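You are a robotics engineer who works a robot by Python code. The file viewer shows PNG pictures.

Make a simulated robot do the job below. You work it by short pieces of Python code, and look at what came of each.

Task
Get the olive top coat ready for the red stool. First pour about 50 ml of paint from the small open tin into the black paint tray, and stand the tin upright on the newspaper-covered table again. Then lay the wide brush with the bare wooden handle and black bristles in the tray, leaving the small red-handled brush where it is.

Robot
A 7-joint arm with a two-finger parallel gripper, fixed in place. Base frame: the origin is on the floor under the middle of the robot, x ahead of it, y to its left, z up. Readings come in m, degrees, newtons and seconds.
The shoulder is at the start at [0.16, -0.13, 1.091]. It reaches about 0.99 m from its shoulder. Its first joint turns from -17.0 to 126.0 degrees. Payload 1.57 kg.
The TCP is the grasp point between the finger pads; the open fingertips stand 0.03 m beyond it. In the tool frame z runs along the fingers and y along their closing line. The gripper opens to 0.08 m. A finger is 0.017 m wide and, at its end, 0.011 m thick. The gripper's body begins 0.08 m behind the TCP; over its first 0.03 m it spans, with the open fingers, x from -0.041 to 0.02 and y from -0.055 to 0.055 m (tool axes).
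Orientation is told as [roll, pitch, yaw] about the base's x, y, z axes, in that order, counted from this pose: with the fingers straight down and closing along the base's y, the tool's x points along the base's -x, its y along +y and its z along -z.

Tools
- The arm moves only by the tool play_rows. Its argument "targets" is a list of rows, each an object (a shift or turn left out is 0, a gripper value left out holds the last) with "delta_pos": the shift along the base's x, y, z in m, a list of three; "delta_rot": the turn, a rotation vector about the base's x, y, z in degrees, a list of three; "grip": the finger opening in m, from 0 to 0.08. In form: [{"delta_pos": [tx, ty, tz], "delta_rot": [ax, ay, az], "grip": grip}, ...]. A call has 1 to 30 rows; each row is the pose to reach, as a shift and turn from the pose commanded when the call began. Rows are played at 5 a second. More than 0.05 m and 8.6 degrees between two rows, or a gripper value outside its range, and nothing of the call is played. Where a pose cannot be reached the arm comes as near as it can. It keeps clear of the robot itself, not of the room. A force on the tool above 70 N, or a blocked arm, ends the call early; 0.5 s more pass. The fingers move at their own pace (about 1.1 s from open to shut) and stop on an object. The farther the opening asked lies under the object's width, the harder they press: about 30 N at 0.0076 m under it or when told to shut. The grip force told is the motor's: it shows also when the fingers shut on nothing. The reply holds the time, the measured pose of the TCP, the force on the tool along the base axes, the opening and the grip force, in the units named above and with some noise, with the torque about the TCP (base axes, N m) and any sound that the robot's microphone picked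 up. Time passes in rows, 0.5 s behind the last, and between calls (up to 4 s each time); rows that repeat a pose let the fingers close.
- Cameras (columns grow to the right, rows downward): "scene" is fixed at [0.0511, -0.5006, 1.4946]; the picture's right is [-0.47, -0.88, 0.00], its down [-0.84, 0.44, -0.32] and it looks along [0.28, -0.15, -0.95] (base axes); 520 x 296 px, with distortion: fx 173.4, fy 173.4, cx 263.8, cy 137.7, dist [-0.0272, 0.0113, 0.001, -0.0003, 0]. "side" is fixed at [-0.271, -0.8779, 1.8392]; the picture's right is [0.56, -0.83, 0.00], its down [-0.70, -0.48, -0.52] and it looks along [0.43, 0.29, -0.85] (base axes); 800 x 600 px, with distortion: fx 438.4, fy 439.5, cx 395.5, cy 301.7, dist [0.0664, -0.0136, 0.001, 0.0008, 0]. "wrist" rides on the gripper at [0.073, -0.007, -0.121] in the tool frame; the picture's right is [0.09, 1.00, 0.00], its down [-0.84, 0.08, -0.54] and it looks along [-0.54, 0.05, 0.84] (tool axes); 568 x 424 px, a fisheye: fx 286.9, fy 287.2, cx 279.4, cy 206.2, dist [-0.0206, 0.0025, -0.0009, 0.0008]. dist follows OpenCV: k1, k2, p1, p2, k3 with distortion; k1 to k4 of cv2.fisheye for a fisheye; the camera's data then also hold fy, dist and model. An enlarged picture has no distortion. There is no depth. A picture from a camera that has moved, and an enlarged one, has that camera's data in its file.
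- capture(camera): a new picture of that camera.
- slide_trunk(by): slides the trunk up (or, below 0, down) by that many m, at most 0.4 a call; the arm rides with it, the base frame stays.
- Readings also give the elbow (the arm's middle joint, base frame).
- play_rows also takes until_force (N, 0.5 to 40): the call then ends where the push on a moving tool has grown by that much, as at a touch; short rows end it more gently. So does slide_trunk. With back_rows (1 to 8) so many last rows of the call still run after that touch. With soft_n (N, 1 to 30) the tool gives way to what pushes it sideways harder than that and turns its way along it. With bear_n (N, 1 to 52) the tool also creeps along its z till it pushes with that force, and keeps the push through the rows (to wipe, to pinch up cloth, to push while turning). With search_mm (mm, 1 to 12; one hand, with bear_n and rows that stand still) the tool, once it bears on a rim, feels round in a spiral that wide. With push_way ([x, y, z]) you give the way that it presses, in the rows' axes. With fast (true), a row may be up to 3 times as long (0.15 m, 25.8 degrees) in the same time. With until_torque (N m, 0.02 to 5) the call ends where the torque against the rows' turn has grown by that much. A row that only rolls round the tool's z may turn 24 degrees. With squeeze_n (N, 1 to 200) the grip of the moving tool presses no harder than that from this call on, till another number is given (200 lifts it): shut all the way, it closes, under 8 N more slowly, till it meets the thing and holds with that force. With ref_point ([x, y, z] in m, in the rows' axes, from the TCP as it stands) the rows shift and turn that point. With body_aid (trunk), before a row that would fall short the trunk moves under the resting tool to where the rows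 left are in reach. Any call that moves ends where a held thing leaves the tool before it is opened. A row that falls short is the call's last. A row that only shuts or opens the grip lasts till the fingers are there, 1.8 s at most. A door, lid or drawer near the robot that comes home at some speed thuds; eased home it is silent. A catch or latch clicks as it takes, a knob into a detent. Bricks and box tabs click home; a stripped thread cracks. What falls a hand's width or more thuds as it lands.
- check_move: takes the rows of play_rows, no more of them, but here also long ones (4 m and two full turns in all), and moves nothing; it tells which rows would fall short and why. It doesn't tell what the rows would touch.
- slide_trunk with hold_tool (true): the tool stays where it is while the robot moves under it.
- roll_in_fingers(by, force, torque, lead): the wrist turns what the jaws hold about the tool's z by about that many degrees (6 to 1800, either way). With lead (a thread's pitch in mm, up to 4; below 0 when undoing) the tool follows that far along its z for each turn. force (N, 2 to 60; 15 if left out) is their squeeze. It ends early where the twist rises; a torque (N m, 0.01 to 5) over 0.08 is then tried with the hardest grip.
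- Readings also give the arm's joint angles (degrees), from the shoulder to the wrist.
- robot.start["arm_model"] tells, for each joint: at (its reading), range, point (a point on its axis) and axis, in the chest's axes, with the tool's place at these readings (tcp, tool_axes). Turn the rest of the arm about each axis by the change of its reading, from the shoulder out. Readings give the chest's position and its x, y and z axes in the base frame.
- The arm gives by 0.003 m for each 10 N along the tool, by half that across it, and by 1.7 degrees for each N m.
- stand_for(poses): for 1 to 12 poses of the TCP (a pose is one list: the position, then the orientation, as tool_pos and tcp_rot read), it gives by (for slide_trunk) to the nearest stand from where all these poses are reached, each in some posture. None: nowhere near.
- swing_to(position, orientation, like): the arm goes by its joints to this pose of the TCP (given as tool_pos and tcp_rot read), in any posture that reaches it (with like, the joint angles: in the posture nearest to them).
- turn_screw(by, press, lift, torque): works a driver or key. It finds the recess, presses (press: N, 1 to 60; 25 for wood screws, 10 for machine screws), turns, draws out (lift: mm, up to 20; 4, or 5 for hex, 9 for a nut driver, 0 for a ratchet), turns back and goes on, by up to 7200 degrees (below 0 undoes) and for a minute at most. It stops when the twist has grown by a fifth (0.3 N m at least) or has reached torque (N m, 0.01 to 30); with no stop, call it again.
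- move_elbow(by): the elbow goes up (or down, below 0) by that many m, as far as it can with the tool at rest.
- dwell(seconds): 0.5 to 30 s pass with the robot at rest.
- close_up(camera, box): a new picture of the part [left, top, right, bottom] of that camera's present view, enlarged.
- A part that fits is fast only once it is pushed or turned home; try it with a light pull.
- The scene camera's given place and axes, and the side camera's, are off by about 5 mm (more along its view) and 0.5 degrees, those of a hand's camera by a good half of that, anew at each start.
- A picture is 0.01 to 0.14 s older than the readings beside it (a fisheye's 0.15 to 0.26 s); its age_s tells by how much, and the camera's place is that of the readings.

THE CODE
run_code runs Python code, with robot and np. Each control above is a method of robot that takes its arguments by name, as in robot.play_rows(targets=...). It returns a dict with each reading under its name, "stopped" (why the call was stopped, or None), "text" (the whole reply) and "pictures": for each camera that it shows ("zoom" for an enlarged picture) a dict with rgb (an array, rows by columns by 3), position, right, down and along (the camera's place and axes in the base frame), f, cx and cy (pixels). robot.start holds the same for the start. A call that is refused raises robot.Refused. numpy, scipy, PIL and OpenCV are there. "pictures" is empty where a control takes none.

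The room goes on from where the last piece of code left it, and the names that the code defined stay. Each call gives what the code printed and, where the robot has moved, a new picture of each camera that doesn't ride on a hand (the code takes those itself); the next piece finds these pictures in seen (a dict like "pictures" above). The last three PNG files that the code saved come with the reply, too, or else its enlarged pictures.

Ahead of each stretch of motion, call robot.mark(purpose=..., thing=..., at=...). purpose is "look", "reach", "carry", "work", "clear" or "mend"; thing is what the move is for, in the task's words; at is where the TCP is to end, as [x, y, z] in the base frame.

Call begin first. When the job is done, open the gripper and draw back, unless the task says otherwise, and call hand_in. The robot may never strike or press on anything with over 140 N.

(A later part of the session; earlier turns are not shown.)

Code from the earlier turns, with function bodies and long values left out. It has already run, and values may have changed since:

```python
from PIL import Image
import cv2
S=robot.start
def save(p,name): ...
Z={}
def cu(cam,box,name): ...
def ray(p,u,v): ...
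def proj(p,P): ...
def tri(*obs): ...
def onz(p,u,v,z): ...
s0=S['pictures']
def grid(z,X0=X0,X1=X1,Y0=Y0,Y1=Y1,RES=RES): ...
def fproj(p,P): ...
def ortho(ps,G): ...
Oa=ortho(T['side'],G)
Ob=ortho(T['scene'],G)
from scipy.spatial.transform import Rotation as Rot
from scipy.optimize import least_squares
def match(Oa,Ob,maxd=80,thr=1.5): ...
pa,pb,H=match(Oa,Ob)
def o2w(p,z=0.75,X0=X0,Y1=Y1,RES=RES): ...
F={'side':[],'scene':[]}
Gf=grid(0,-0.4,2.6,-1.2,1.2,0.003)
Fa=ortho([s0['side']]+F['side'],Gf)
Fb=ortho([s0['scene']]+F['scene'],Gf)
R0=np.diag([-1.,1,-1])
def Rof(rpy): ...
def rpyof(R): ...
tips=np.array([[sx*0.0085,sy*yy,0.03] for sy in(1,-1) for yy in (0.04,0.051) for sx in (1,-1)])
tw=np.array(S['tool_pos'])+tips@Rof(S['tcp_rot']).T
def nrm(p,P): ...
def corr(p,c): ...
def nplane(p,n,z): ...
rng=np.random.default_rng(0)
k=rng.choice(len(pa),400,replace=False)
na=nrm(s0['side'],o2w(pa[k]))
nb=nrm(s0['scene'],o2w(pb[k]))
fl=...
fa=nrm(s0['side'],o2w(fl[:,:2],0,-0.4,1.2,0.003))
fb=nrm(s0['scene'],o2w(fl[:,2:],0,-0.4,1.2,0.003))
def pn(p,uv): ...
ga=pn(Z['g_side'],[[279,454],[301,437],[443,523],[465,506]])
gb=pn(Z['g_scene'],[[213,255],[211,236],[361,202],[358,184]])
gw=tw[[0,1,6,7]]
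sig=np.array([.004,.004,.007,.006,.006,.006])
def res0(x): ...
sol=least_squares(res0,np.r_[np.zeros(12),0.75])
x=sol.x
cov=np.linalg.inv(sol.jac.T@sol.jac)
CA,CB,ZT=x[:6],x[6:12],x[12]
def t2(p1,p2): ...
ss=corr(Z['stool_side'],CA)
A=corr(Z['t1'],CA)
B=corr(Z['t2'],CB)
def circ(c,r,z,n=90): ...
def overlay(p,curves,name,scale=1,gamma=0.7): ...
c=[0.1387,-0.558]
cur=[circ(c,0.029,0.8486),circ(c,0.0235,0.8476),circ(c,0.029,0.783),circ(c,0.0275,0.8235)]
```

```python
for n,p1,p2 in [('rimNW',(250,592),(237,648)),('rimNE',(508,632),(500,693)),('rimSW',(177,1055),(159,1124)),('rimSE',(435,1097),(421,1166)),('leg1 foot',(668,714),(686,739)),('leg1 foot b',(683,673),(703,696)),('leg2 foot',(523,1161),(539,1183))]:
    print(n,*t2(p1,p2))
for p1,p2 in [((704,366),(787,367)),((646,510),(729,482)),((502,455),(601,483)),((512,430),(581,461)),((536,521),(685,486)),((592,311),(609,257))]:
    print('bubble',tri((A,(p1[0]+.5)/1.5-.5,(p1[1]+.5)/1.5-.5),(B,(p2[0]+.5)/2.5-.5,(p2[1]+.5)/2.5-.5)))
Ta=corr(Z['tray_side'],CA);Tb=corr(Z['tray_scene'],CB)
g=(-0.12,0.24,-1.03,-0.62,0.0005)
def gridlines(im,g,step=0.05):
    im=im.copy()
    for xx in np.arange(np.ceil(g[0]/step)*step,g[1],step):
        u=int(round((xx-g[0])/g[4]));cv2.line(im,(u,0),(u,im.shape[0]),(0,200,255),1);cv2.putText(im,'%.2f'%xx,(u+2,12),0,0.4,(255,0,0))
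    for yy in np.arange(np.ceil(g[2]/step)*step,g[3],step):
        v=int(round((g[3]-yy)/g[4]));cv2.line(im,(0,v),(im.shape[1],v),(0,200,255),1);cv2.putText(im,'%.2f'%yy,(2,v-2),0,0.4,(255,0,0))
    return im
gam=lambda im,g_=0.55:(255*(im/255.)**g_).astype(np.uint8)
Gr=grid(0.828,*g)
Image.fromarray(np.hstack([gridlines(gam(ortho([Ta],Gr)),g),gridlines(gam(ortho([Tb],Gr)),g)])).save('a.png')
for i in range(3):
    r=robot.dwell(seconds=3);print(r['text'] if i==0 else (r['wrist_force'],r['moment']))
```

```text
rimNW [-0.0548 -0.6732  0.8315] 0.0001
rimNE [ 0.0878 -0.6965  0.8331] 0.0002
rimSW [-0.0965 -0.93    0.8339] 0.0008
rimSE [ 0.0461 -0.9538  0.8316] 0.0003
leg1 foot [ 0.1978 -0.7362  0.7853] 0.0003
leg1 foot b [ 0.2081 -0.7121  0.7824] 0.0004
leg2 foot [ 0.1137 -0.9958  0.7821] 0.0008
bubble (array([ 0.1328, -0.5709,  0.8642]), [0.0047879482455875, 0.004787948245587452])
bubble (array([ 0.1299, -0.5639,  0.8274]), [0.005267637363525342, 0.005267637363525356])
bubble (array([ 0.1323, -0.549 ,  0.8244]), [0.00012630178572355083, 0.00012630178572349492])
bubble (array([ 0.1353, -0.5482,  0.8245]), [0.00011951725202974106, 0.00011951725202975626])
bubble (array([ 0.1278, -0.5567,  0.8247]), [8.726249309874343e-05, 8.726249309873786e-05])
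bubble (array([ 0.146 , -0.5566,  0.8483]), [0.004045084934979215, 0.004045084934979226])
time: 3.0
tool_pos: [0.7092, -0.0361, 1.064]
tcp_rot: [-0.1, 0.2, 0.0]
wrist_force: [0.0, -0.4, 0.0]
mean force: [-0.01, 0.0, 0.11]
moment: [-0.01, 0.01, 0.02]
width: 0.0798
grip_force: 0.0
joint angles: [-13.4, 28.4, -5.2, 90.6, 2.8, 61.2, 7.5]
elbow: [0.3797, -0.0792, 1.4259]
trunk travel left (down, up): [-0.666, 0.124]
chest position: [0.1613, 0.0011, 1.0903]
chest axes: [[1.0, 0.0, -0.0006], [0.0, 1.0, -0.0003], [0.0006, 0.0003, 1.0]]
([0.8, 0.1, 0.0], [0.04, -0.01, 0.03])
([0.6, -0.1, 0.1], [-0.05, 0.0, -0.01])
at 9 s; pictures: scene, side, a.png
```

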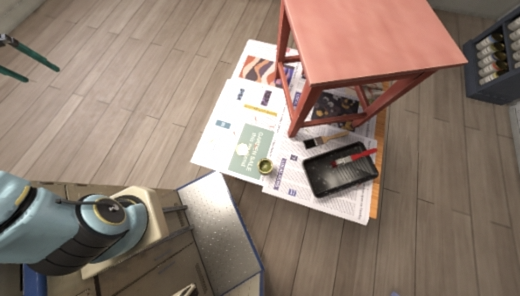

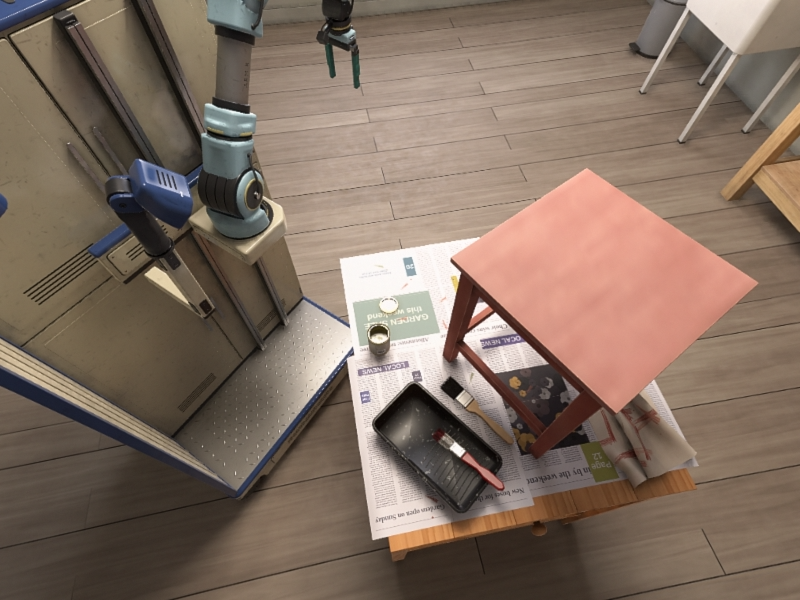

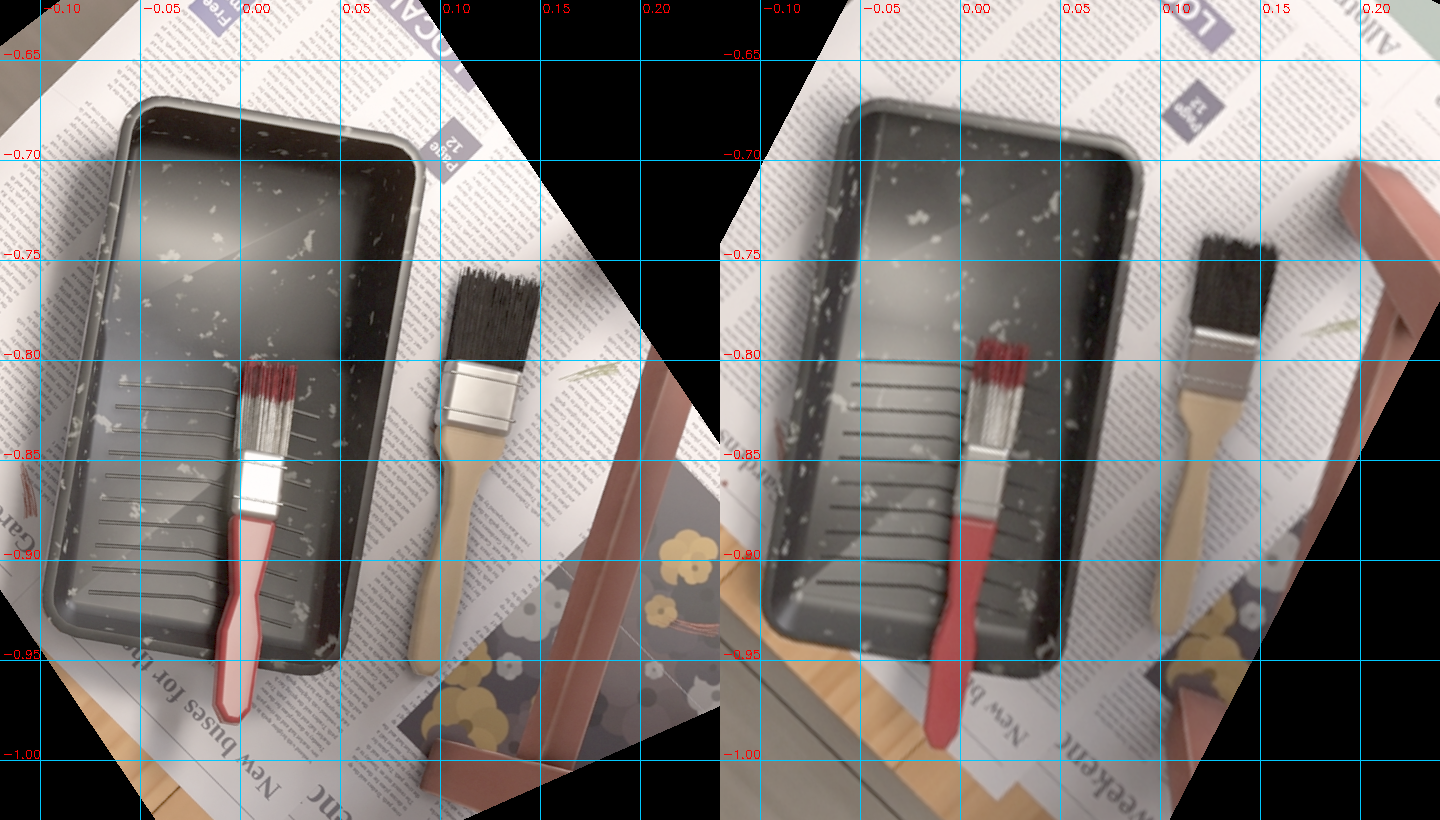

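```python
cu('side',[435,255,555,375],'leg_side');cu('scene',[272,75,352,145],'leg_scene');cu('side',[500,365,630,465],'leg2_side');cu('scene',[330,50,475,135],'leg2_scene')
cu('side',[432,372,522,450],'br_side');cu('scene',[299,125,353,153],'br_scene')
TT={'side':[],'scene':[]}
for box in([368,378,468,453],[410,438,515,517]): TT['side'].append(robot.close_up(camera='side',box=box)['pictures']['zoom'])
for box in([298,145,354,177],[300,170,356,202],[330,138,386,170],[330,162,386,194]): TT['scene'].append(robot.close_up(camera='scene',box=box)['pictures']['zoom'])
g=(-0.11,0.10,-0.97,-0.66,0.0003)
Gr=grid(0.80,*g)
Ia=ortho([corr(p,CA) for p in TT['side']],Gr);Ib=ortho([corr(p,CB) for p in TT['scene']],Gr)
Image.fromarray(np.hstack([gam(Ia),gam(Ib)])).save('a.png')
Image.fromarray(np.hstack([gam(Z['leg_side']['rgb'],.7),gam(Z['leg2_side']['rgb'],.7)])).save('b.png')
Image.fromarray(cv2.resize(np.vstack([gam(Z['leg_scene']['rgb'],.7),gam(Z['leg2_scene']['rgb'],.7)]),None,fx=2,fy=2,interpolation=cv2.INTER_CUBIC)).save('c.png')
```

```text
leg_side (602, 800, 3) 2207.8 -97.1 234.5
leg_scene (295, 520, 3) 724.7 56.6 264.7
leg2_side (602, 800, 3) 2667.2 -612.9 -376.2
leg2_scene (295, 520, 3) 590.9 -219.2 304.5
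br_side (602, 800, 3) 3419.6 -230.5 -542.3
br_scene (295, 520, 3) 1652.2 -335.9 135.4
at 9 s; pictures: a.png, b.png, c.png
```

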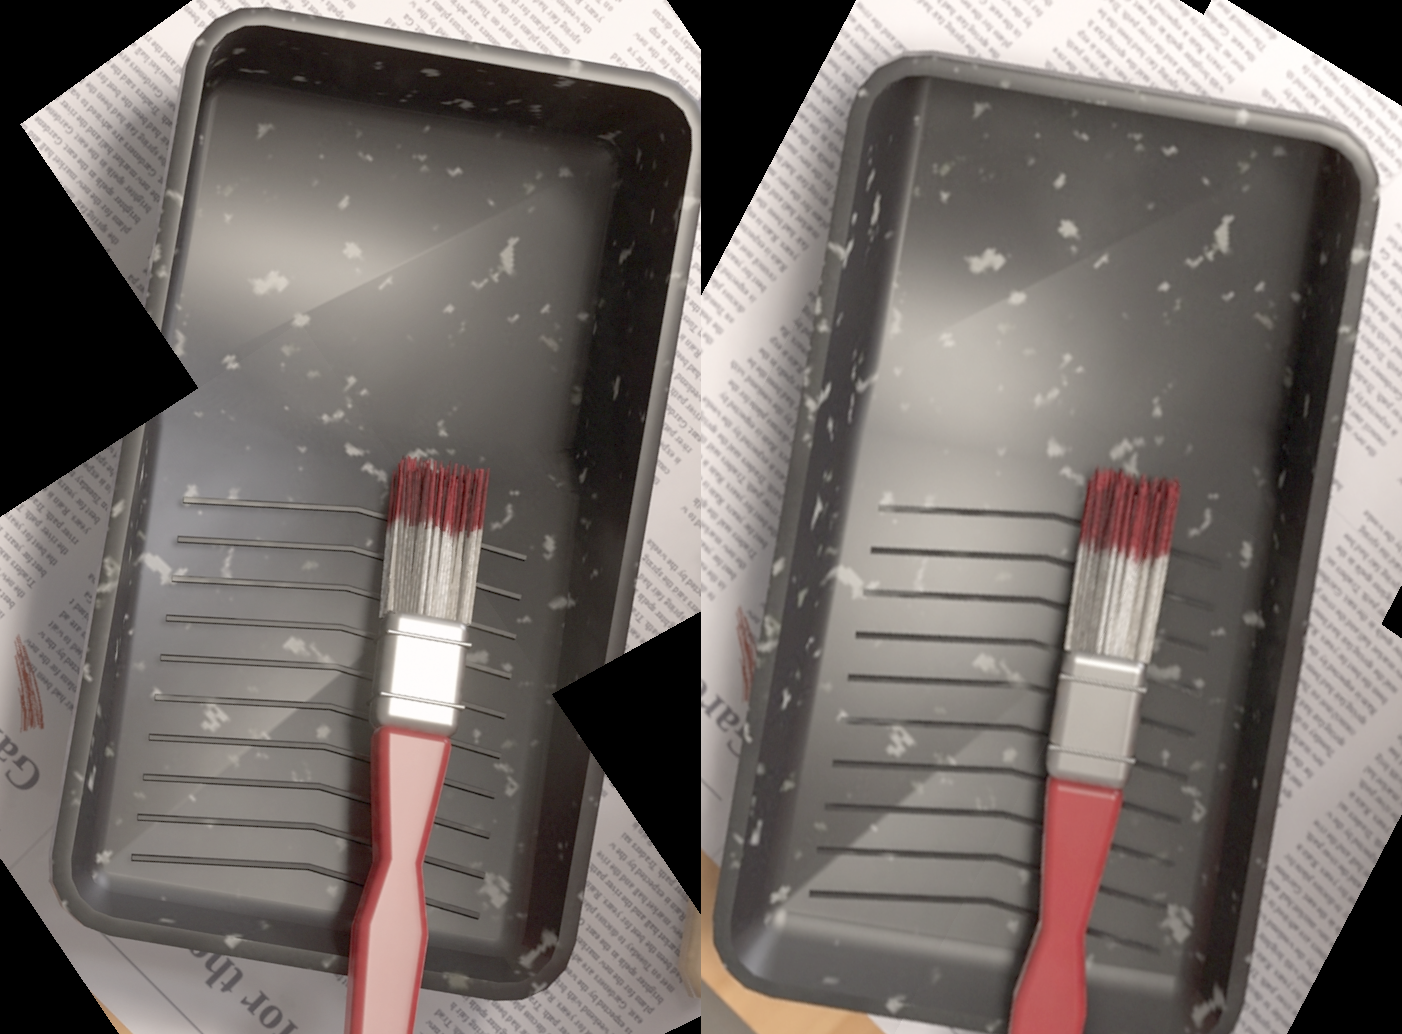

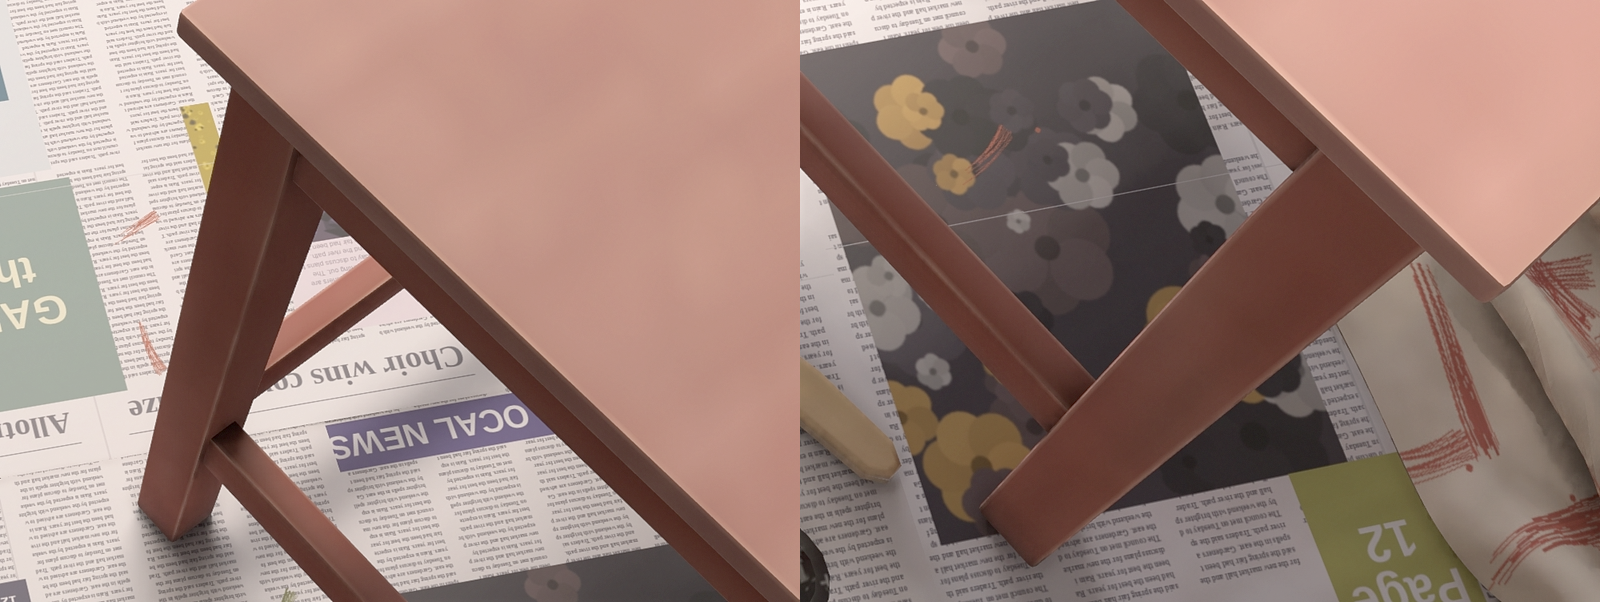

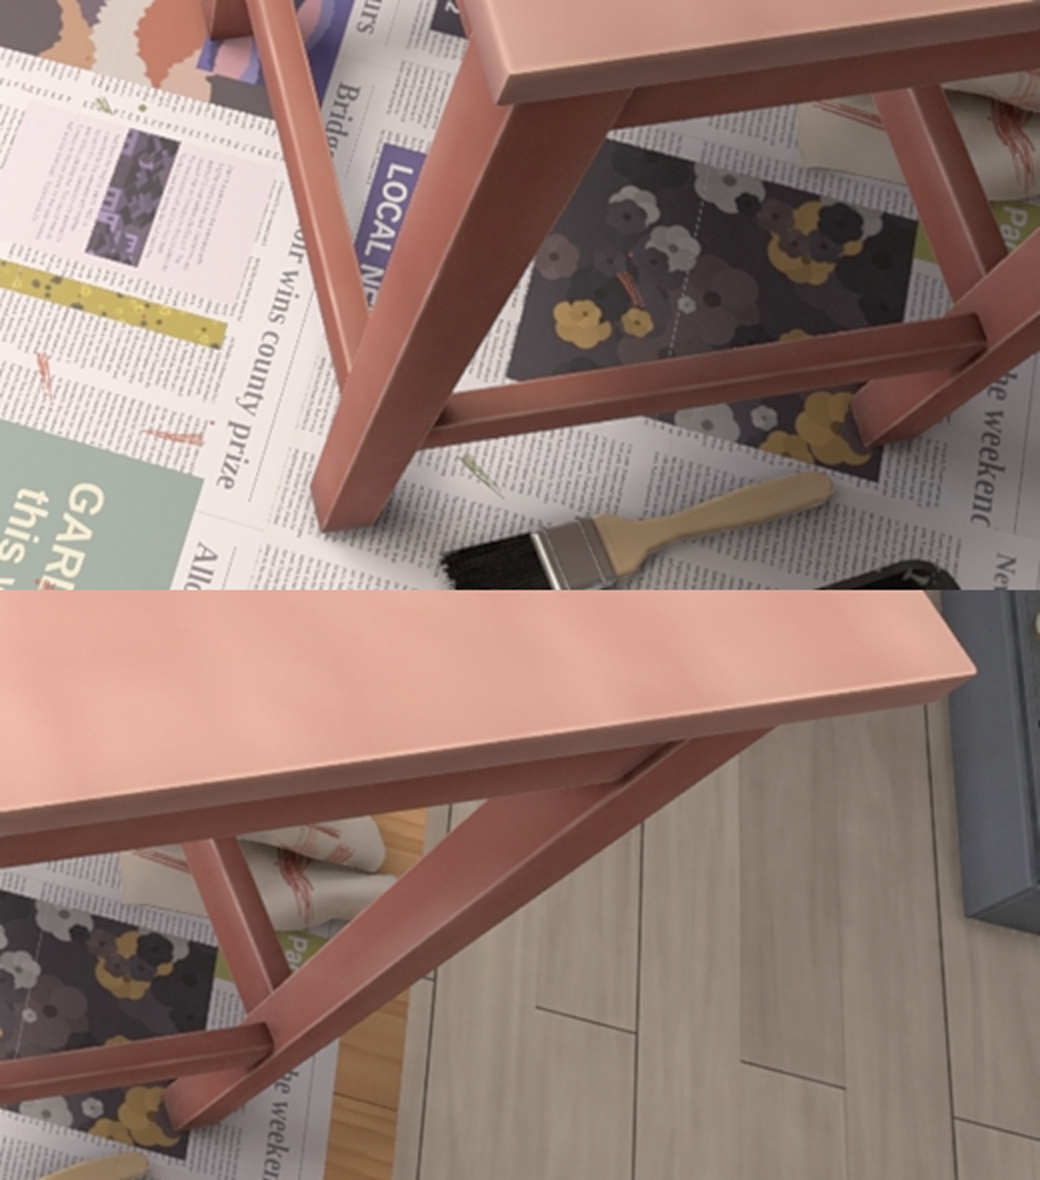

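```python
SA=corr(s0['side'],CA);SB=corr(s0['scene'],CB)
def t3(p1,p2,z,g):
    P1=o2w(np.array(p1,float),z,g[0],g[3],g[4])[0];P2=o2w(np.array(p2,float),z,g[0],g[3],g[4])[0]
    A_=np.zeros((3,3));b_=np.zeros(3)
    for o,P in((SA['position'],P1),(SB['position'],P2)):
        d=(P-o)/np.linalg.norm(P-o);M=np.eye(3)-np.outer(d,d);A_+=M;b_+=M@o
    X=np.linalg.solve(A_,b_);return X,np.linalg.norm(M@(X-o))
TC=np.array([-0.0044,-0.8134,0]);th=np.radians(-99.2);TU=np.array([np.cos(th),np.sin(th),0]);TV=np.array([-TU[1],TU[0],0])
for p1,p2 in [((264,130),(985,101)),((344,202),(1062,181)),((352,250),(1068,229)),((271,283),(987,260)),((301,320),(1017,298)),((509,259),(1223,237)),((230,362),(945,340)),((352,388),(1068,376)),((441,415),(1157,408)),((354,451),(1052,447)),((184,500),(879,508)),((167,619),(856,634)),((213,717),(901,741)),((132,856),(810,892)),((233,941),(895,1002)),((574,66),(1243,117))]:
    X,e=t3(p1,(p2[0]-701,p2[1]),0.80,g);print(X,round(e,4),'s,t',round((X-TC)@TU,3),round((X-TC)@TV,3))
L1=corr(Z['leg_side'],CA);L2=corr(Z['leg2_side'],CA);M1=corr(Z['leg_scene'],CB);M2=corr(Z['leg2_scene'],CB)
print('rail top outer leg2',tri((L2,270,407),(M1,493,170)))
print('rail top inner leg2',tri((L2,296,381),(M1,487,156)))
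print('rail bottom outer leg2',tri((L2,252,423),(M1,482,181)))
print('apron bottom leg2',tri((L2,494,171),(M2,309,97)))
print('seat corner top',tri((L1,182,13),(M1,256,36)),'bottom',tri((L1,177,35),(M1,251,52)))
print('seat corner2',tri((L2,706,286),(M2,488,40)))
print('foot1',tri((L1,138,509),(M1,162,265)),tri((L1,172,541),(M1,185,263)))
print('seat far',onz(ss,422,37,1.2),onz(ss,719,243,1.2))
g2=(0.08,0.19,-0.975,-0.735,0.00025);Gr=grid(0.793,*g2)
Image.fromarray(np.hstack([gridlines(gam(ortho([corr(Z['br_side'],CA)],Gr),.7),g2,0.02),gridlines(gam(ortho([corr(Z['br_scene'],CB)],Gr),.7),g2,0.02)])).save('a.png')
save(Z['br_side'],'b.png')
# gripper housing size
GA=corr(Z['g_side'],CA);Rs=Rof(S['tcp_rot']);Ps=np.array(S['tool_pos'])
def ontool(u,v,ax,val):
    o,d=ray(GA,u,v);o=Rs.T@(o-Ps);d=Rs.T@d;return o+d*(val-o[ax])/d[ax]
print('housing',ontool(388,274,0,0.02),ontool(385,224,0,0.02),ontool(440,185,0,-0.02),'finger clamp',ontool(432,306,0,0.01),ontool(428,250,0,0.01),'flange',ontool(408,55,0,-0.02),'cam',ontool(168,190,0,0.09),ontool(235,231,1,-0.02))
```

```text
[-0.0266 -0.6956  0.7807] 0.0002 s,t -0.113 -0.041
[-0.0029 -0.7186  0.7854] 0.0003 s,t -0.094 -0.014
[-0.0009 -0.7332  0.7861] 0.0001 s,t -0.08 -0.009
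[-0.0255 -0.743   0.7855] 0.0002 s,t -0.066 -0.032
[-0.0164 -0.7544  0.786 ] 0.0 s,t -0.056 -0.021
[ 0.0467 -0.7358  0.786 ] 0.0002 s,t -0.085 0.038
[-0.0383 -0.7671  0.7866] 0.0002 s,t -0.04 -0.041
[-0.0012 -0.776   0.7905] 0.0009 s,t -0.037 -0.003
[ 0.0255 -0.7845  0.7927] 0.0013 s,t -0.033 0.025
[-0.0042 -0.7949  0.7992] 0.0007 s,t -0.018 -0.003
[-0.0558 -0.8103  0.8049] 0.0001 s,t 0.005 -0.051
[-0.0619 -0.8458  0.8091] 0.0002 s,t 0.041 -0.052
[-0.0485 -0.8753  0.8126] 0.0003 s,t 0.068 -0.034
[-0.074 -0.916  0.819] 0.0 s,t 0.112 -0.052
[-0.0472 -0.9401  0.8315] 0.0002 s,t 0.132 -0.022
[ 0.0522 -0.686   0.8324] 0.0002 s,t -0.135 0.035
rail top outer leg2 (array([ 0.119 , -0.9919,  0.9052]), [0.00020243523676026213, 0.0002024352367603376])
rail top inner leg2 (array([ 0.1327, -0.9958,  0.9053]), [8.18100655279365e-06, 8.181006552850038e-06])
rail bottom outer leg2 (array([ 0.1174, -0.9911,  0.8867]), [0.0006855863716576956, 0.0006855863716576282])
apron bottom leg2 (array([ 0.1181, -0.9873,  1.1346]), [0.0008323921555378143, 0.000832392155537907])
seat corner top (array([ 0.1946, -0.6904,  1.2019]), [0.0003534580676362408, 0.0003534580676364063]) bottom (array([ 0.1935, -0.6905,  1.1899]), [0.0003790642148324765, 0.0003790642148325489])
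seat corner2 (array([ 0.0841, -1.0309,  1.2015]), [0.0004308258558677542, 0.00043082585586812504])
foot1 (array([ 0.2056, -0.7132,  0.7828]), [0.001334365094696261, 0.001334365094696105]) (array([ 0.1978, -0.7364,  0.7836]), [0.00046449035135768255, 0.000464490351357583])
seat far [ 0.5472 -0.8055  1.2   ] [ 0.4377 -1.1456  1.2   ]
housing [ 0.02   -0.0414 -0.0808] [ 0.02   -0.042  -0.1008] [-0.02   -0.0392 -0.0977] finger clamp [ 0.01   -0.0548 -0.0674] [ 0.01   -0.0549 -0.09  ] flange [-0.02   -0.0276 -0.1439] cam [ 0.09    0.0061 -0.1301] [ 0.0837 -0.02   -0.1198]
at 9 s; pictures: a.png, b.png
```

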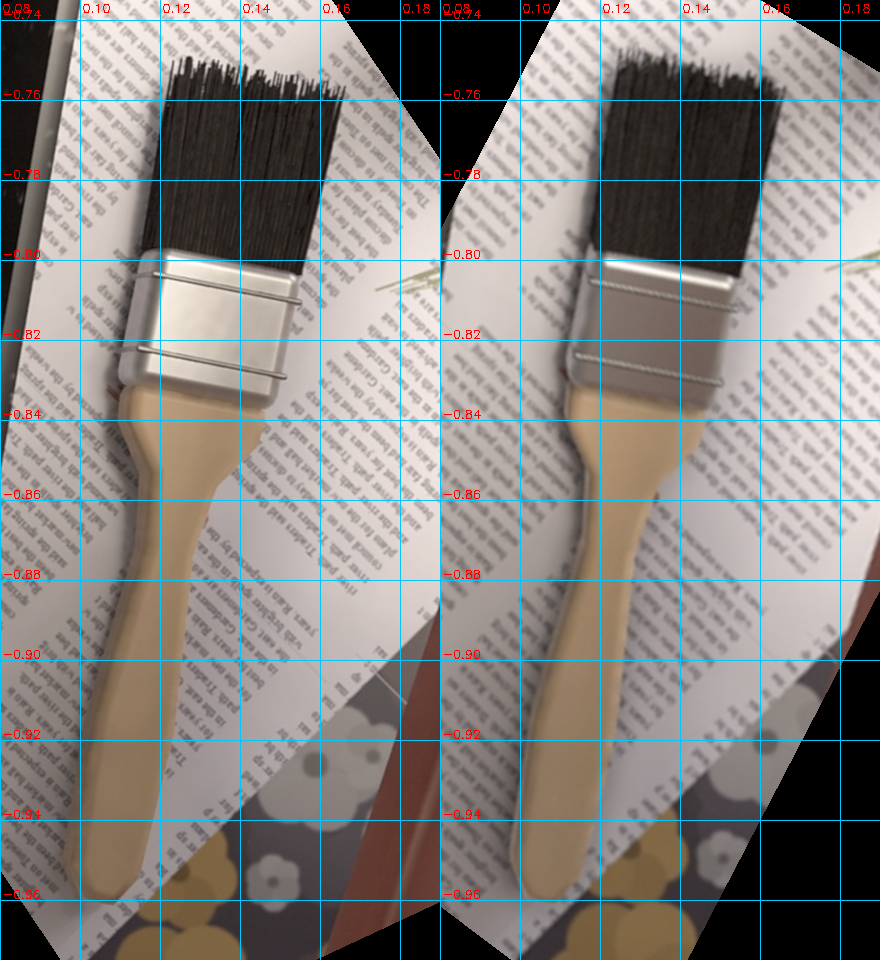

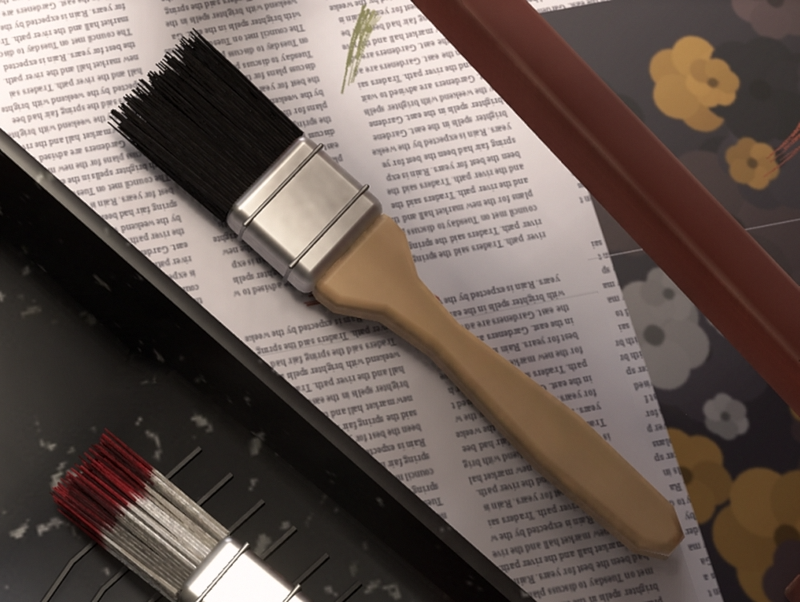

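```python
AM=S['arm_model'];Q0=np.array(AM['at']);PT=np.array(AM['point']);AX=np.array(AM['axis']);AX/=np.linalg.norm(AX,axis=1)[:,None];RG=np.array(AM['range'])
CH=np.array(S['chest position']);CR=np.array(S['chest axes']).T
def fk(q,dz=0):
    R=np.eye(3);t=np.zeros(3);pts=[];axs=[]
    for i in range(7):
        pts.append(R@PT[i]+t);axs.append(R@AX[i])
        Ri=Rot.from_rotvec(AX[i]*np.radians(q[i]-Q0[i])).as_matrix()
        t=t+R@(PT[i]-Ri@PT[i]);R=R@Ri
    o=CH+[0,0,dz]
    return CR@(R@np.array(AM['tcp'])+t)+o,CR@R@np.array(AM['tool_axes']).T,np.array(pts)@CR.T+o,np.array(axs)@CR.T
def ik(P,R,q,dz=0,n=60):
    q=np.array(q,float)
    for _ in range(n):
        p,r,pts,axs=fk(q,dz);e=np.r_[P-p,0.3*Rot.from_matrix(R@r.T).as_rotvec()]
        if np.linalg.norm(e)<1e-4:break
        J=np.vstack([np.cross(axs,p-pts).T,0.3*axs.T]);dq=np.degrees(J.T@np.linalg.solve(J@J.T+1e-4*np.eye(6),e))
        lim=((q<=RG[:,0])&(dq<0))|((q>=RG[:,1])&(dq>0))
        if lim.any():
            J[:,lim]=0;dq=np.degrees(J.T@np.linalg.solve(J@J.T+1e-4*np.eye(6),e))
        q=np.clip(q+dq*min(1,10/np.abs(dq).max()),RG[:,0],RG[:,1])
    return q,np.linalg.norm(e)
def Rz(a): return Rot.from_euler('z',a,degrees=True).as_matrix()
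def Rg(head,phi): return Rof([0,-(90-phi),head])
def hv(h): return np.array([np.cos(np.radians(h)),np.sin(np.radians(h)),0])
def tilt(h,a): return Rot.from_rotvec(np.cross([0,0,1],hv(h))*np.radians(a)).as_matrix()
TIN=np.array([0.1385,-0.558,0.783]);HT=0.067;RT=0.029
for dz in (0,-0.1):
  for head,phi,ph in ((-95,35,-150),(-105,35,-160),(-115,35,-170),(-105,35,-185)):
    Pg=TIN+[0,0,0.038];R=Rg(head,phi)
    q,e=ik(Pg,R,[93,60,0,135,0,-70,0],dz);print(dz,head,phi,ph,'grasp',q.round(0),round(e,4))
    lip=TIN+[0,0,HT]+RT*hv(ph)-Pg
    L0=np.array([0.0,-0.728,0.93])
    for s in np.linspace(0,1,8): q,e=ik(Pg+(L0-lip-Pg)*s,R,q,dz)
    for a in np.arange(0,71,5):
        Tm=tilt(ph,a);q,e=ik(L0-[0,0,a/70*0.06]-Tm@lip,Tm@R,q,dz)
        if a in(0,20,40,55,70):print('   ',a,q.round(0),round(e,4),fk(q,dz)[2][[3,5]].round(2).tolist())
```

```text
0 -95 35 -150 grasp [ 92.  55.   0. 147.   3. -77.   1.] 0.0113
    0 [103.  41.  -5. 125. -16. -42.   8.] 0.0 [[0.09, -0.42, 1.37], [0.04, -0.53, 1.03]]
    20 [120.  41.  12. 120. -40. -25.  33.] 0.0 [[0.02, -0.39, 1.37], [0.0, -0.55, 1.05]]
    40 [124.  43.  12. 112. -92. -26.  93.] 0.0 [[-0.0, -0.38, 1.36], [-0.04, -0.58, 1.06]]
    55 [ 123.   46.    8.  104. -110.  -40.  118.] 0.0 [[-0.01, -0.4, 1.34], [-0.08, -0.6, 1.05]]
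    70 [ 123.   52.    5.   96. -117.  -54.  134.] 0.0 [[-0.02, -0.42, 1.31], [-0.12, -0.62, 1.03]]
0 -105 35 -160 grasp [ 88.  54.   4. 147.  18. -76.   4.] 0.0052
    0 [ 99.  41.  -3. 125.   3. -41.   2.] 0.0 [[0.11, -0.42, 1.37], [0.08, -0.54, 1.03]]
    20 [117.  40.  12. 121. -15. -25.  19.] 0.0 [[0.04, -0.39, 1.37], [0.04, -0.55, 1.05]]
    40 [124.  42.  16. 115. -70. -20.  80.] 0.0 [[0.0, -0.38, 1.36], [-0.01, -0.57, 1.06]]
    55 [124.  45.  11. 109. -98. -31. 115.] 0.0 [[-0.01, -0.39, 1.35], [-0.06, -0.59, 1.05]]
    70 [ 124.   50.    7.  102. -107.  -46.  132.] 0.0 [[-0.02, -0.41, 1.32], [-0.1, -0.6, 1.03]]
0 -115 35 -170 grasp [ 87.  54.   9. 146.  32. -75.   5.] 0.0
    0 [ 98.  42.   1. 123.  23. -41.  -8.] 0.0 [[0.12, -0.42, 1.36], [0.11, -0.56, 1.03]]
    20 [114.  41.  14. 121.   9. -26.   6.] 0.0 [[0.05, -0.4, 1.37], [0.06, -0.56, 1.05]]
    40 [124.  42.  19. 116. -36. -16.  56.] 0.0 [[0.0, -0.38, 1.36], [0.01, -0.57, 1.06]]
    55 [124.  44.  14. 112. -80. -25. 106.] 0.0 [[-0.0, -0.39, 1.35], [-0.03, -0.58, 1.05]]
    70 [124.  48.   9. 107. -94. -39. 127.] 0.0 [[-0.02, -0.4, 1.33], [-0.07, -0.59, 1.03]]
0 -105 35 -185 grasp [ 88.  54.   4. 147.  18. -76.   4.] 0.0052
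    0 [ 99.  42.  -3. 123.   4. -39.   1.] 0.0 [[0.11, -0.42, 1.36], [0.08, -0.55, 1.03]]
    20 [116.  43.  11. 121. -15. -37.  20.] 0.0 [[0.04, -0.41, 1.36], [0.04, -0.55, 1.03]]
    40 [124.  47.  15. 119. -38. -39.  49.] 0.0 [[-0.01, -0.4, 1.34], [-0.0, -0.55, 1.01]]
    55 [124.  50.  11. 117. -52. -48.  71.] 0.0 [[-0.02, -0.41, 1.32], [-0.03, -0.54, 0.99]]
    70 [124.  54.   7. 114. -60. -59.  87.] 0.0 [[-0.03, -0.42, 1.3], [-0.06, -0.54, 0.96]]
-0.1 -95 35 -150 grasp [ 92.  32.   1. 147.   5. -51.  -1.] 0.0428
    0 [110.  28.   4. 125. -18. -28.   7.] 0.0 [[0.09, -0.34, 1.33], [0.04, -0.53, 1.03]]
    20 [124.  28.  17. 119. -65. -16.  61.] 0.0 [[0.04, -0.32, 1.33], [0.0, -0.55, 1.05]]
    40 [ 122.   31.   10.  111. -111.  -31.  117.] 0.0 [[0.04, -0.34, 1.31], [-0.04, -0.58, 1.06]]
    55 [ 122.   36.    6.  104. -119.  -45.  133.] 0.0 [[0.02, -0.36, 1.3], [-0.08, -0.6, 1.05]]
    70 [ 123.   41.    6.   96. -122.  -59.  144.] 0.0 [[0.0, -0.38, 1.27], [-0.12, -0.62, 1.03]]
-0.1 -105 35 -160 grasp [ 79.  33.  -4. 147.  23. -52.   1.] 0.0357
    0 [ 87.  29. -18. 125.  -6. -28.  14.] 0.0 [[0.16, -0.36, 1.33], [0.08, -0.54, 1.03]]
    20 [116.  27.  12. 120. -33. -13.  41.] 0.0001 [[0.07, -0.33, 1.33], [0.04, -0.55, 1.05]]
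    40 [ 124.   30.   15.  114. -102.  -20.  117.] 0.0 [[0.04, -0.33, 1.32], [-0.01, -0.57, 1.06]]
    55 [ 124.   34.   11.  108. -112.  -35.  135.] 0.0 [[0.02, -0.35, 1.3], [-0.06, -0.59, 1.05]]
    70 [ 124.   39.    7.  102. -114.  -50.  145.] 0.0 [[0.01, -0.37, 1.28], [-0.1, -0.6, 1.03]]
-0.1 -115 35 -170 grasp [ 77.  33.  -1. 147.  40. -54.  -1.] 0.0207
    0 [ 83.  29. -17. 123.  21. -26.  -3.] 0.0 [[0.18, -0.36, 1.32], [0.11, -0.56, 1.03]]
    20 [108.  27.   7. 120.   3. -13.  16.] 0.0 [[0.1, -0.34, 1.33], [0.06, -0.56, 1.05]]
    40 [124.  30.  19. 116. -83. -11. 107.] 0.0001 [[0.04, -0.33, 1.32], [0.01, -0.57, 1.06]]
    55 [ 124.   32.   14.  112. -103.  -26.  134.] 0.0 [[0.03, -0.34, 1.31], [-0.03, -0.58, 1.05]]
    70 [ 124.   36.    9.  107. -105.  -42.  144.] 0.0 [[0.01, -0.36, 1.29], [-0.07, -0.59, 1.03]]
-0.1 -105 35 -185 grasp [ 79.  33.  -4. 147.  23. -52.   1.] 0.0357
    0 [ 87.  30. -17. 123.  -5. -27.  13.] 0.0 [[0.16, -0.36, 1.32], [0.08, -0.55, 1.03]]
    20 [109.  29.   4. 122. -26. -26.  38.] 0.0 [[0.09, -0.35, 1.32], [0.04, -0.55, 1.03]]
    40 [124.  33.  15. 120. -48. -32.  65.] 0.0 [[0.03, -0.34, 1.31], [-0.0, -0.55, 1.01]]
    55 [124.  36.  11. 119. -60. -43.  85.] 0.0 [[0.02, -0.36, 1.29], [-0.03, -0.54, 0.99]]
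    70 [124.  40.   8. 117. -65. -55.  98.] 0.0 [[0.0, -0.37, 1.27], [-0.06, -0.54, 0.96]]
at 9 s; pictures: none, as the robot has not moved
```

```python
cu('side',[60,120,320,340],'r_side');cu('scene',[0,150,280,296],'r_scene')
```

```text
r_side (602, 800, 3) 1213.2 953.5 496.1
r_scene (295, 520, 3) 321.5 489.4 -4.7
at 9 s; pictures: r_side.png, r_scene.png
```

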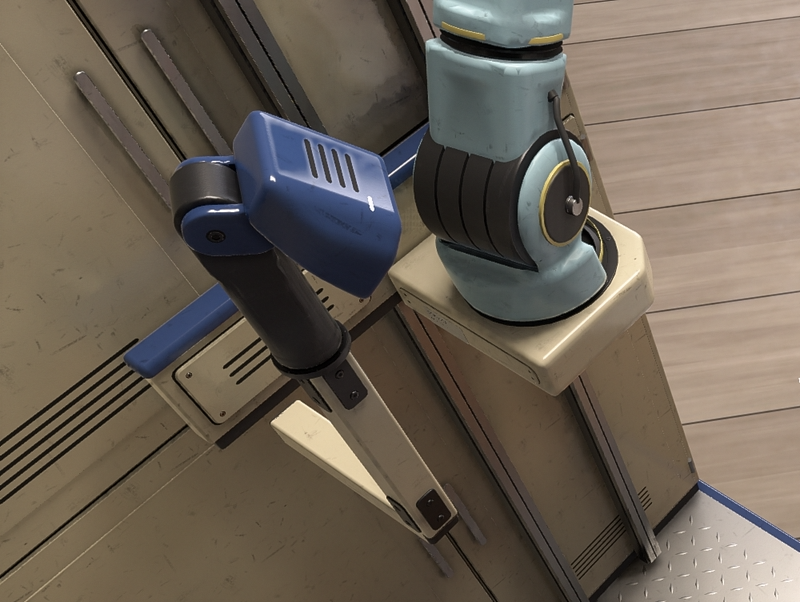

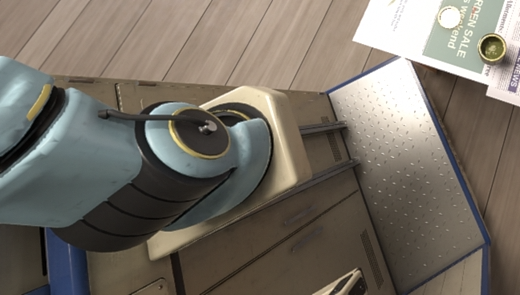

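```python
for head,phi,ph in ((-130,40,-200),(-135,40,-205),(-135,35,-205),(-140,35,-210)):
    Pg=TIN+[0,0,0.038];R=Rg(head,phi)
    q,e=ik(Pg,R,[88,55,0,135,40,-70,0]);print(head,phi,ph,'grasp',q.round(0),round(e,4))
    qq,e=ik(Pg+[0,0,0.09],R,q);print('   pre',qq.round(0),round(e,4))
    lip=TIN+[0,0,HT]+RT*hv(ph)-Pg
    L0=np.array([0.01,-0.732,0.93])
    for s in np.linspace(0,1,8): q,e=ik(Pg+(L0-lip-Pg)*s,R,q)
    for a in np.arange(0,71,5):
        Tm=tilt(ph,a);q,e=ik(L0-[0,0,a/70*0.05]-Tm@lip,Tm@R,q)
        if a in(0,20,40,55,70):print('   ',a,q.round(0),round(e,4),fk(q)[2][[3,5]].round(2).tolist())
# brush
BR=np.array([0.1225,-0.872,0.789]);BH=-100.6
Rb=Rot.from_rotvec(hv(BH)*np.radians(11)).as_matrix()@Rg(BH,90);print(Rb)
q,e=ik(BR-0.026*Rb[:,2],Rb,[95,70,0,40,0,70,0]);print('brush',q.round(0),e,fk(q)[2])
```

```text
-130 40 -200 grasp [ 84.  50.  11. 140.  52. -62.   3.] 0.0
   pre [ 84.  33.  12. 144.  61. -54.  -8.] 0.0
    0 [ 92.  43.   1. 114.  58. -35. -27.] 0.0 [[0.15, -0.43, 1.36], [0.15, -0.61, 1.05]]
    20 [108.  42.  14. 116.  37. -29.  -4.] 0.0 [[0.08, -0.42, 1.36], [0.11, -0.59, 1.05]]
    40 [124.  45.  26. 118.   9. -27.  25.] 0.0 [[0.0, -0.4, 1.35], [0.06, -0.58, 1.05]]
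    55 [124.  46.  20. 118. -24. -32.  64.] 0.0 [[-0.0, -0.4, 1.35], [0.02, -0.56, 1.03]]
    70 [124.  48.  15. 117. -42. -43.  89.] 0.0 [[-0.01, -0.41, 1.33], [-0.01, -0.55, 1.0]]
-135 40 -205 grasp [ 83.  50.  12. 138.  59. -61.   3.] 0.0
   pre [ 83.  34.  13. 142.  68. -54. -10.] 0.0
    0 [ 92.  44.   3. 111.  67. -37. -31.] 0.0 [[0.15, -0.44, 1.35], [0.16, -0.62, 1.05]]
    20 [106.  42.  13. 115.  46. -31.  -6.] 0.0 [[0.09, -0.42, 1.36], [0.12, -0.6, 1.05]]
    40 [124.  46.  29. 117.  20. -30.  18.] 0.0 [[0.0, -0.4, 1.35], [0.07, -0.58, 1.05]]
    55 [124.  46.  23. 118. -12. -33.  56.] 0.0 [[-0.0, -0.4, 1.34], [0.04, -0.57, 1.03]]
    70 [124.  48.  17. 118. -33. -43.  83.] 0.0 [[-0.01, -0.41, 1.33], [0.01, -0.55, 1.0]]
-135 35 -205 grasp [ 81.  53.  11. 138.  59. -68.   5.] 0.0
   pre [ 82.  36.  13. 142.  67. -61.  -6.] 0.0
    0 [ 92.  45.   4. 113.  62. -44. -25.] 0.0 [[0.15, -0.44, 1.35], [0.17, -0.61, 1.03]]
    20 [103.  44.  12. 116.  44. -37.  -3.] 0.0 [[0.1, -0.43, 1.36], [0.13, -0.6, 1.04]]
    40 [120.  46.  26. 119.  22. -37.  19.] 0.0 [[0.02, -0.41, 1.35], [0.09, -0.58, 1.04]]
    55 [124.  47.  25. 120.  -1. -38.  46.] 0.0 [[-0.0, -0.4, 1.34], [0.06, -0.56, 1.02]]
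    70 [124.  49.  19. 120. -21. -45.  74.] 0.0 [[-0.01, -0.41, 1.33], [0.03, -0.55, 1.0]]
-140 35 -210 grasp [ 81.  53.  12. 136.  66. -67.   4.] 0.0
   pre [ 82.  37.  14. 140.  73. -62.  -7.] 0.0
    0 [ 92.  46.   5. 110.  70. -46. -29.] 0.0 [[0.15, -0.45, 1.34], [0.18, -0.63, 1.03]]
    20 [101.  44.  11. 114.  52. -39.  -5.] 0.0 [[0.11, -0.43, 1.35], [0.14, -0.61, 1.04]]
    40 [116.  46.  24. 117.  29. -38.  19.] 0.0 [[0.04, -0.42, 1.35], [0.1, -0.59, 1.04]]
    55 [124.  48.  28. 119.   9. -40.  41.] 0.0 [[-0.0, -0.41, 1.34], [0.07, -0.57, 1.02]]
    70 [124.  49.  22. 120. -12. -46.  69.] 0.0 [[-0.01, -0.41, 1.33], [0.04, -0.55, 1.0]]
[[ 0.184   0.9649  0.1876]
 [ 0.9829 -0.1806 -0.0351]
 [-0.      0.1908 -0.9816]]
brush [98. 75.  5. 40.  7. 64.  1.] 6.948234254008642e-05 [[ 0.1606 -0.1292  0.9907]
 [ 0.1606 -0.1293  1.0907]
 [ 0.1437 -0.245   1.121 ]
 [ 0.1063 -0.5253  1.154 ]
 [ 0.0929 -0.6445  1.14  ]
 [ 0.0755 -0.8631  1.0354]
 [ 0.0886 -0.8655  0.9667]]
at 9 s; pictures: none, as the robot has not moved
```

```python
HEAD,PHI,PH=-133,37,-203
RGr=Rg(HEAD,PHI);Pg=TIN+[0,0,0.038];Ppre=Pg+[0,0,0.095]-0.025*hv(HEAD)
qpre,e=ik(Ppre,RGr,[80,35,8,142,60,-55,0]);print(Ppre,rpyof(RGr),qpre.round(1),e)
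for s in np.linspace(0,1,11):
    p,r,pts,_=fk(Q0+(qpre-Q0)*s);print(round(s,1),p.round(3),r[:,2].round(2),pts[3].round(2),pts[5].round(2))
print(robot.stand_for(poses=[[*Ppre,*rpyof(RGr)],[*Pg,*rpyof(RGr)],[*(BR-0.026*Rb[:,2]),*rpyof(Rb)]])['text'])
```

```text
[ 0.1555 -0.5397  0.916 ] [   0.  -53. -133.] [ 75.4  33.4   9.1 145.1  67.7 -56.9  -4.5] 1.5894790480962118e-05
0.0 [ 0.709 -0.035  1.063] [ 0. -0. -1.] [ 0.38 -0.08  1.43] [ 0.71 -0.03  1.29]
0.1 [ 0.727 -0.091  1.03 ] [ 0.1   0.09 -0.99] [ 0.39 -0.11  1.42] [ 0.7  -0.11  1.25]
0.2 [ 0.737 -0.158  1.001] [ 0.23  0.12 -0.97] [ 0.39 -0.15  1.42] [ 0.68 -0.18  1.22]
0.3 [ 0.732 -0.234  0.977] [ 0.35  0.07 -0.93] [ 0.39 -0.18  1.42] [ 0.65 -0.25  1.19]
0.4 [ 0.708 -0.318  0.955] [ 0.43 -0.04 -0.9 ] [ 0.38 -0.22  1.42] [ 0.61 -0.31  1.16]
0.5 [ 0.661 -0.402  0.936] [ 0.45 -0.21 -0.87] [ 0.37 -0.25  1.42] [ 0.56 -0.35  1.13]
0.6 [ 0.589 -0.477  0.919] [ 0.38 -0.39 -0.84] [ 0.35 -0.28  1.41] [ 0.5  -0.39  1.11]
0.7 [ 0.495 -0.534  0.907] [ 0.22 -0.55 -0.81] [ 0.33 -0.31  1.41] [ 0.45 -0.41  1.09]
0.8 [ 0.384 -0.566  0.901] [-0.01 -0.65 -0.76] [ 0.3  -0.34  1.41] [ 0.39 -0.42  1.07]
0.9 [ 0.267 -0.568  0.903] [-0.28 -0.66 -0.7 ] [ 0.27 -0.36  1.41] [ 0.33 -0.42  1.06]
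1.0 [ 0.156 -0.54   0.916] [-0.54 -0.58 -0.6 ] [ 0.23 -0.37  1.41] [ 0.28 -0.41  1.05]
by: None
at 9 s; pictures: scene, side
```

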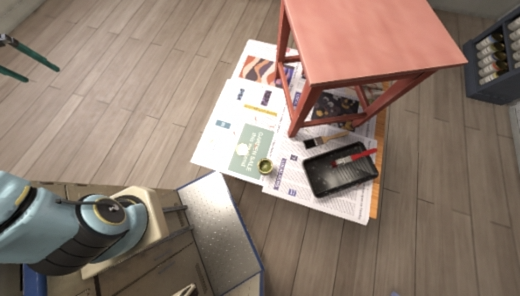

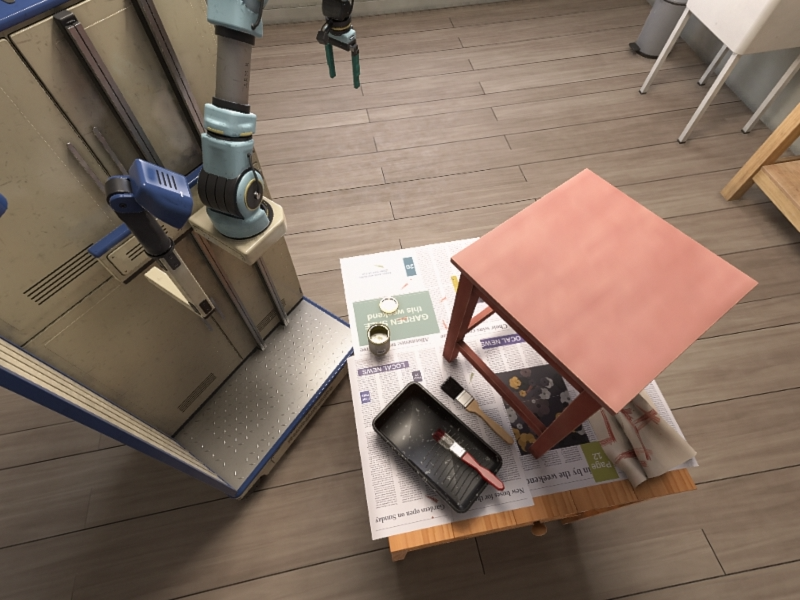

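```python
def sf(*PR): return robot.stand_for(poses=[[float(v) for v in (*P,*rpyof(R))] for P,R in PR])['text']
print('pre',sf((Ppre,RGr)));print('grasp',sf((Pg,RGr)));print('brush',sf((BR-0.026*Rb[:,2],Rb)),rpyof(Rb))
def row(P,R,P0,R0_,grip=None):
    d={'delta_pos':[float(v) for v in P-P0],'delta_rot':[float(v) for v in Rot.from_matrix(R@R0_.T).as_rotvec(degrees=True)]}
    if grip is not None:d['grip']=float(grip)
    return d
print(robot.check_move(targets=[row(Ppre,RGr,Ps,Rs),row(Pg,RGr,Ps,Rs)])['text'])
```

```text
pre by: 0.0
grasp by: 0.0
brush by: None [  11.     0.  -100.6]
would fall short: row 1, 2 (row 1: joint 4 at its end (1 is at the shoulder); short by 0.364 m and 66.0 degrees; another posture of the arm reaches the last pose; with body_aid the robot looks for a place from which the rows are in reach)
at 9 s; pictures: scene, side
```

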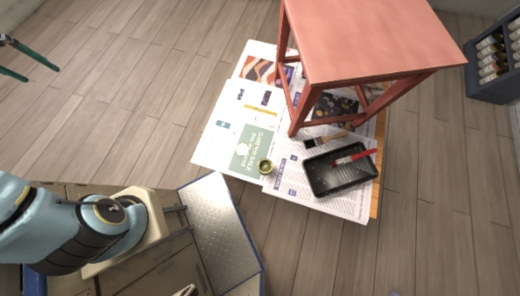

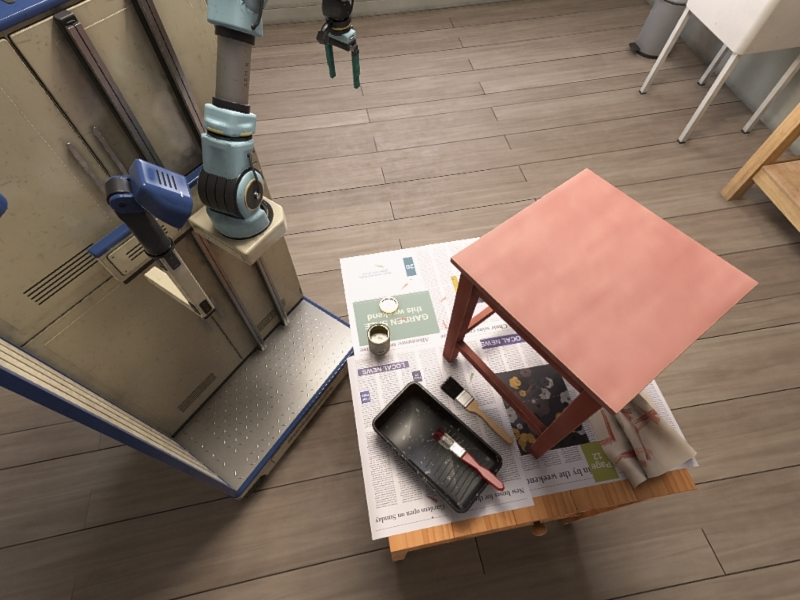

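```python
def Rbr(al,pit): return Rot.from_rotvec(hv(BH)*np.radians(al)).as_matrix()@Rg(BH,90-pit)
for al,pit in((0,0),(11,5),(11,10),(11,20),(11,30),(20,0),(20,10),(30,0),(30,15)):
    R=Rbr(al,pit);P=BR-0.026*R[:,2];print(al,pit,sf((P,R)),ik(P,R,[95,70,0,40,0,70,0])[0].round(0))
# the same reach, turned about the shoulder into free air
sh=np.array([0.1606,-0.1293,0])
for a in(-10,60):
    R=Rbr(11,0);P=BR-0.026*R[:,2];print('turned',a,sf((Rz(a)@(P-sh)+sh+[0,0,0.03],Rz(a)@R)))
lip=TIN+[0,0,HT]+RT*hv(PH)-Pg
for a,z in((40,0.90),(70,0.875)):
    Tm=tilt(PH,a);print('pour',a,sf((np.array([0.01,-0.73,z])-Tm@lip,Tm@RGr)))
```

```text
0 0 by: None [93. 76. -1. 37.  1. 66.  7.]
11 5 by: 0.0 [99. 71.  6. 51.  7. 53.  0.]
11 10 by: 0.0 [99. 67.  6. 60.  7. 43. -0.]
11 20 by: 0.0 [100.  62.   7.  73.   7.  24.  -1.]
11 30 by: 0.0 [101.  60.   9.  83.   7.   7.  -1.]
20 0 by: None [103.  76.  10.  41.  11.  64.  -5.]
20 10 by: 0.0 [105.  68.  13.  60.  12.  43.  -8.]
30 0 by: None [108.  79.  16.  39.  16.  65. -11.]
30 15 by: 0.0 [114.  69.  22.  67.  18.  35. -17.]
turned -10 by: None
turned 60 by: None
pour 40 by: 0.0
pour 70 by: 0.0
at 9 s; pictures: scene, side
```

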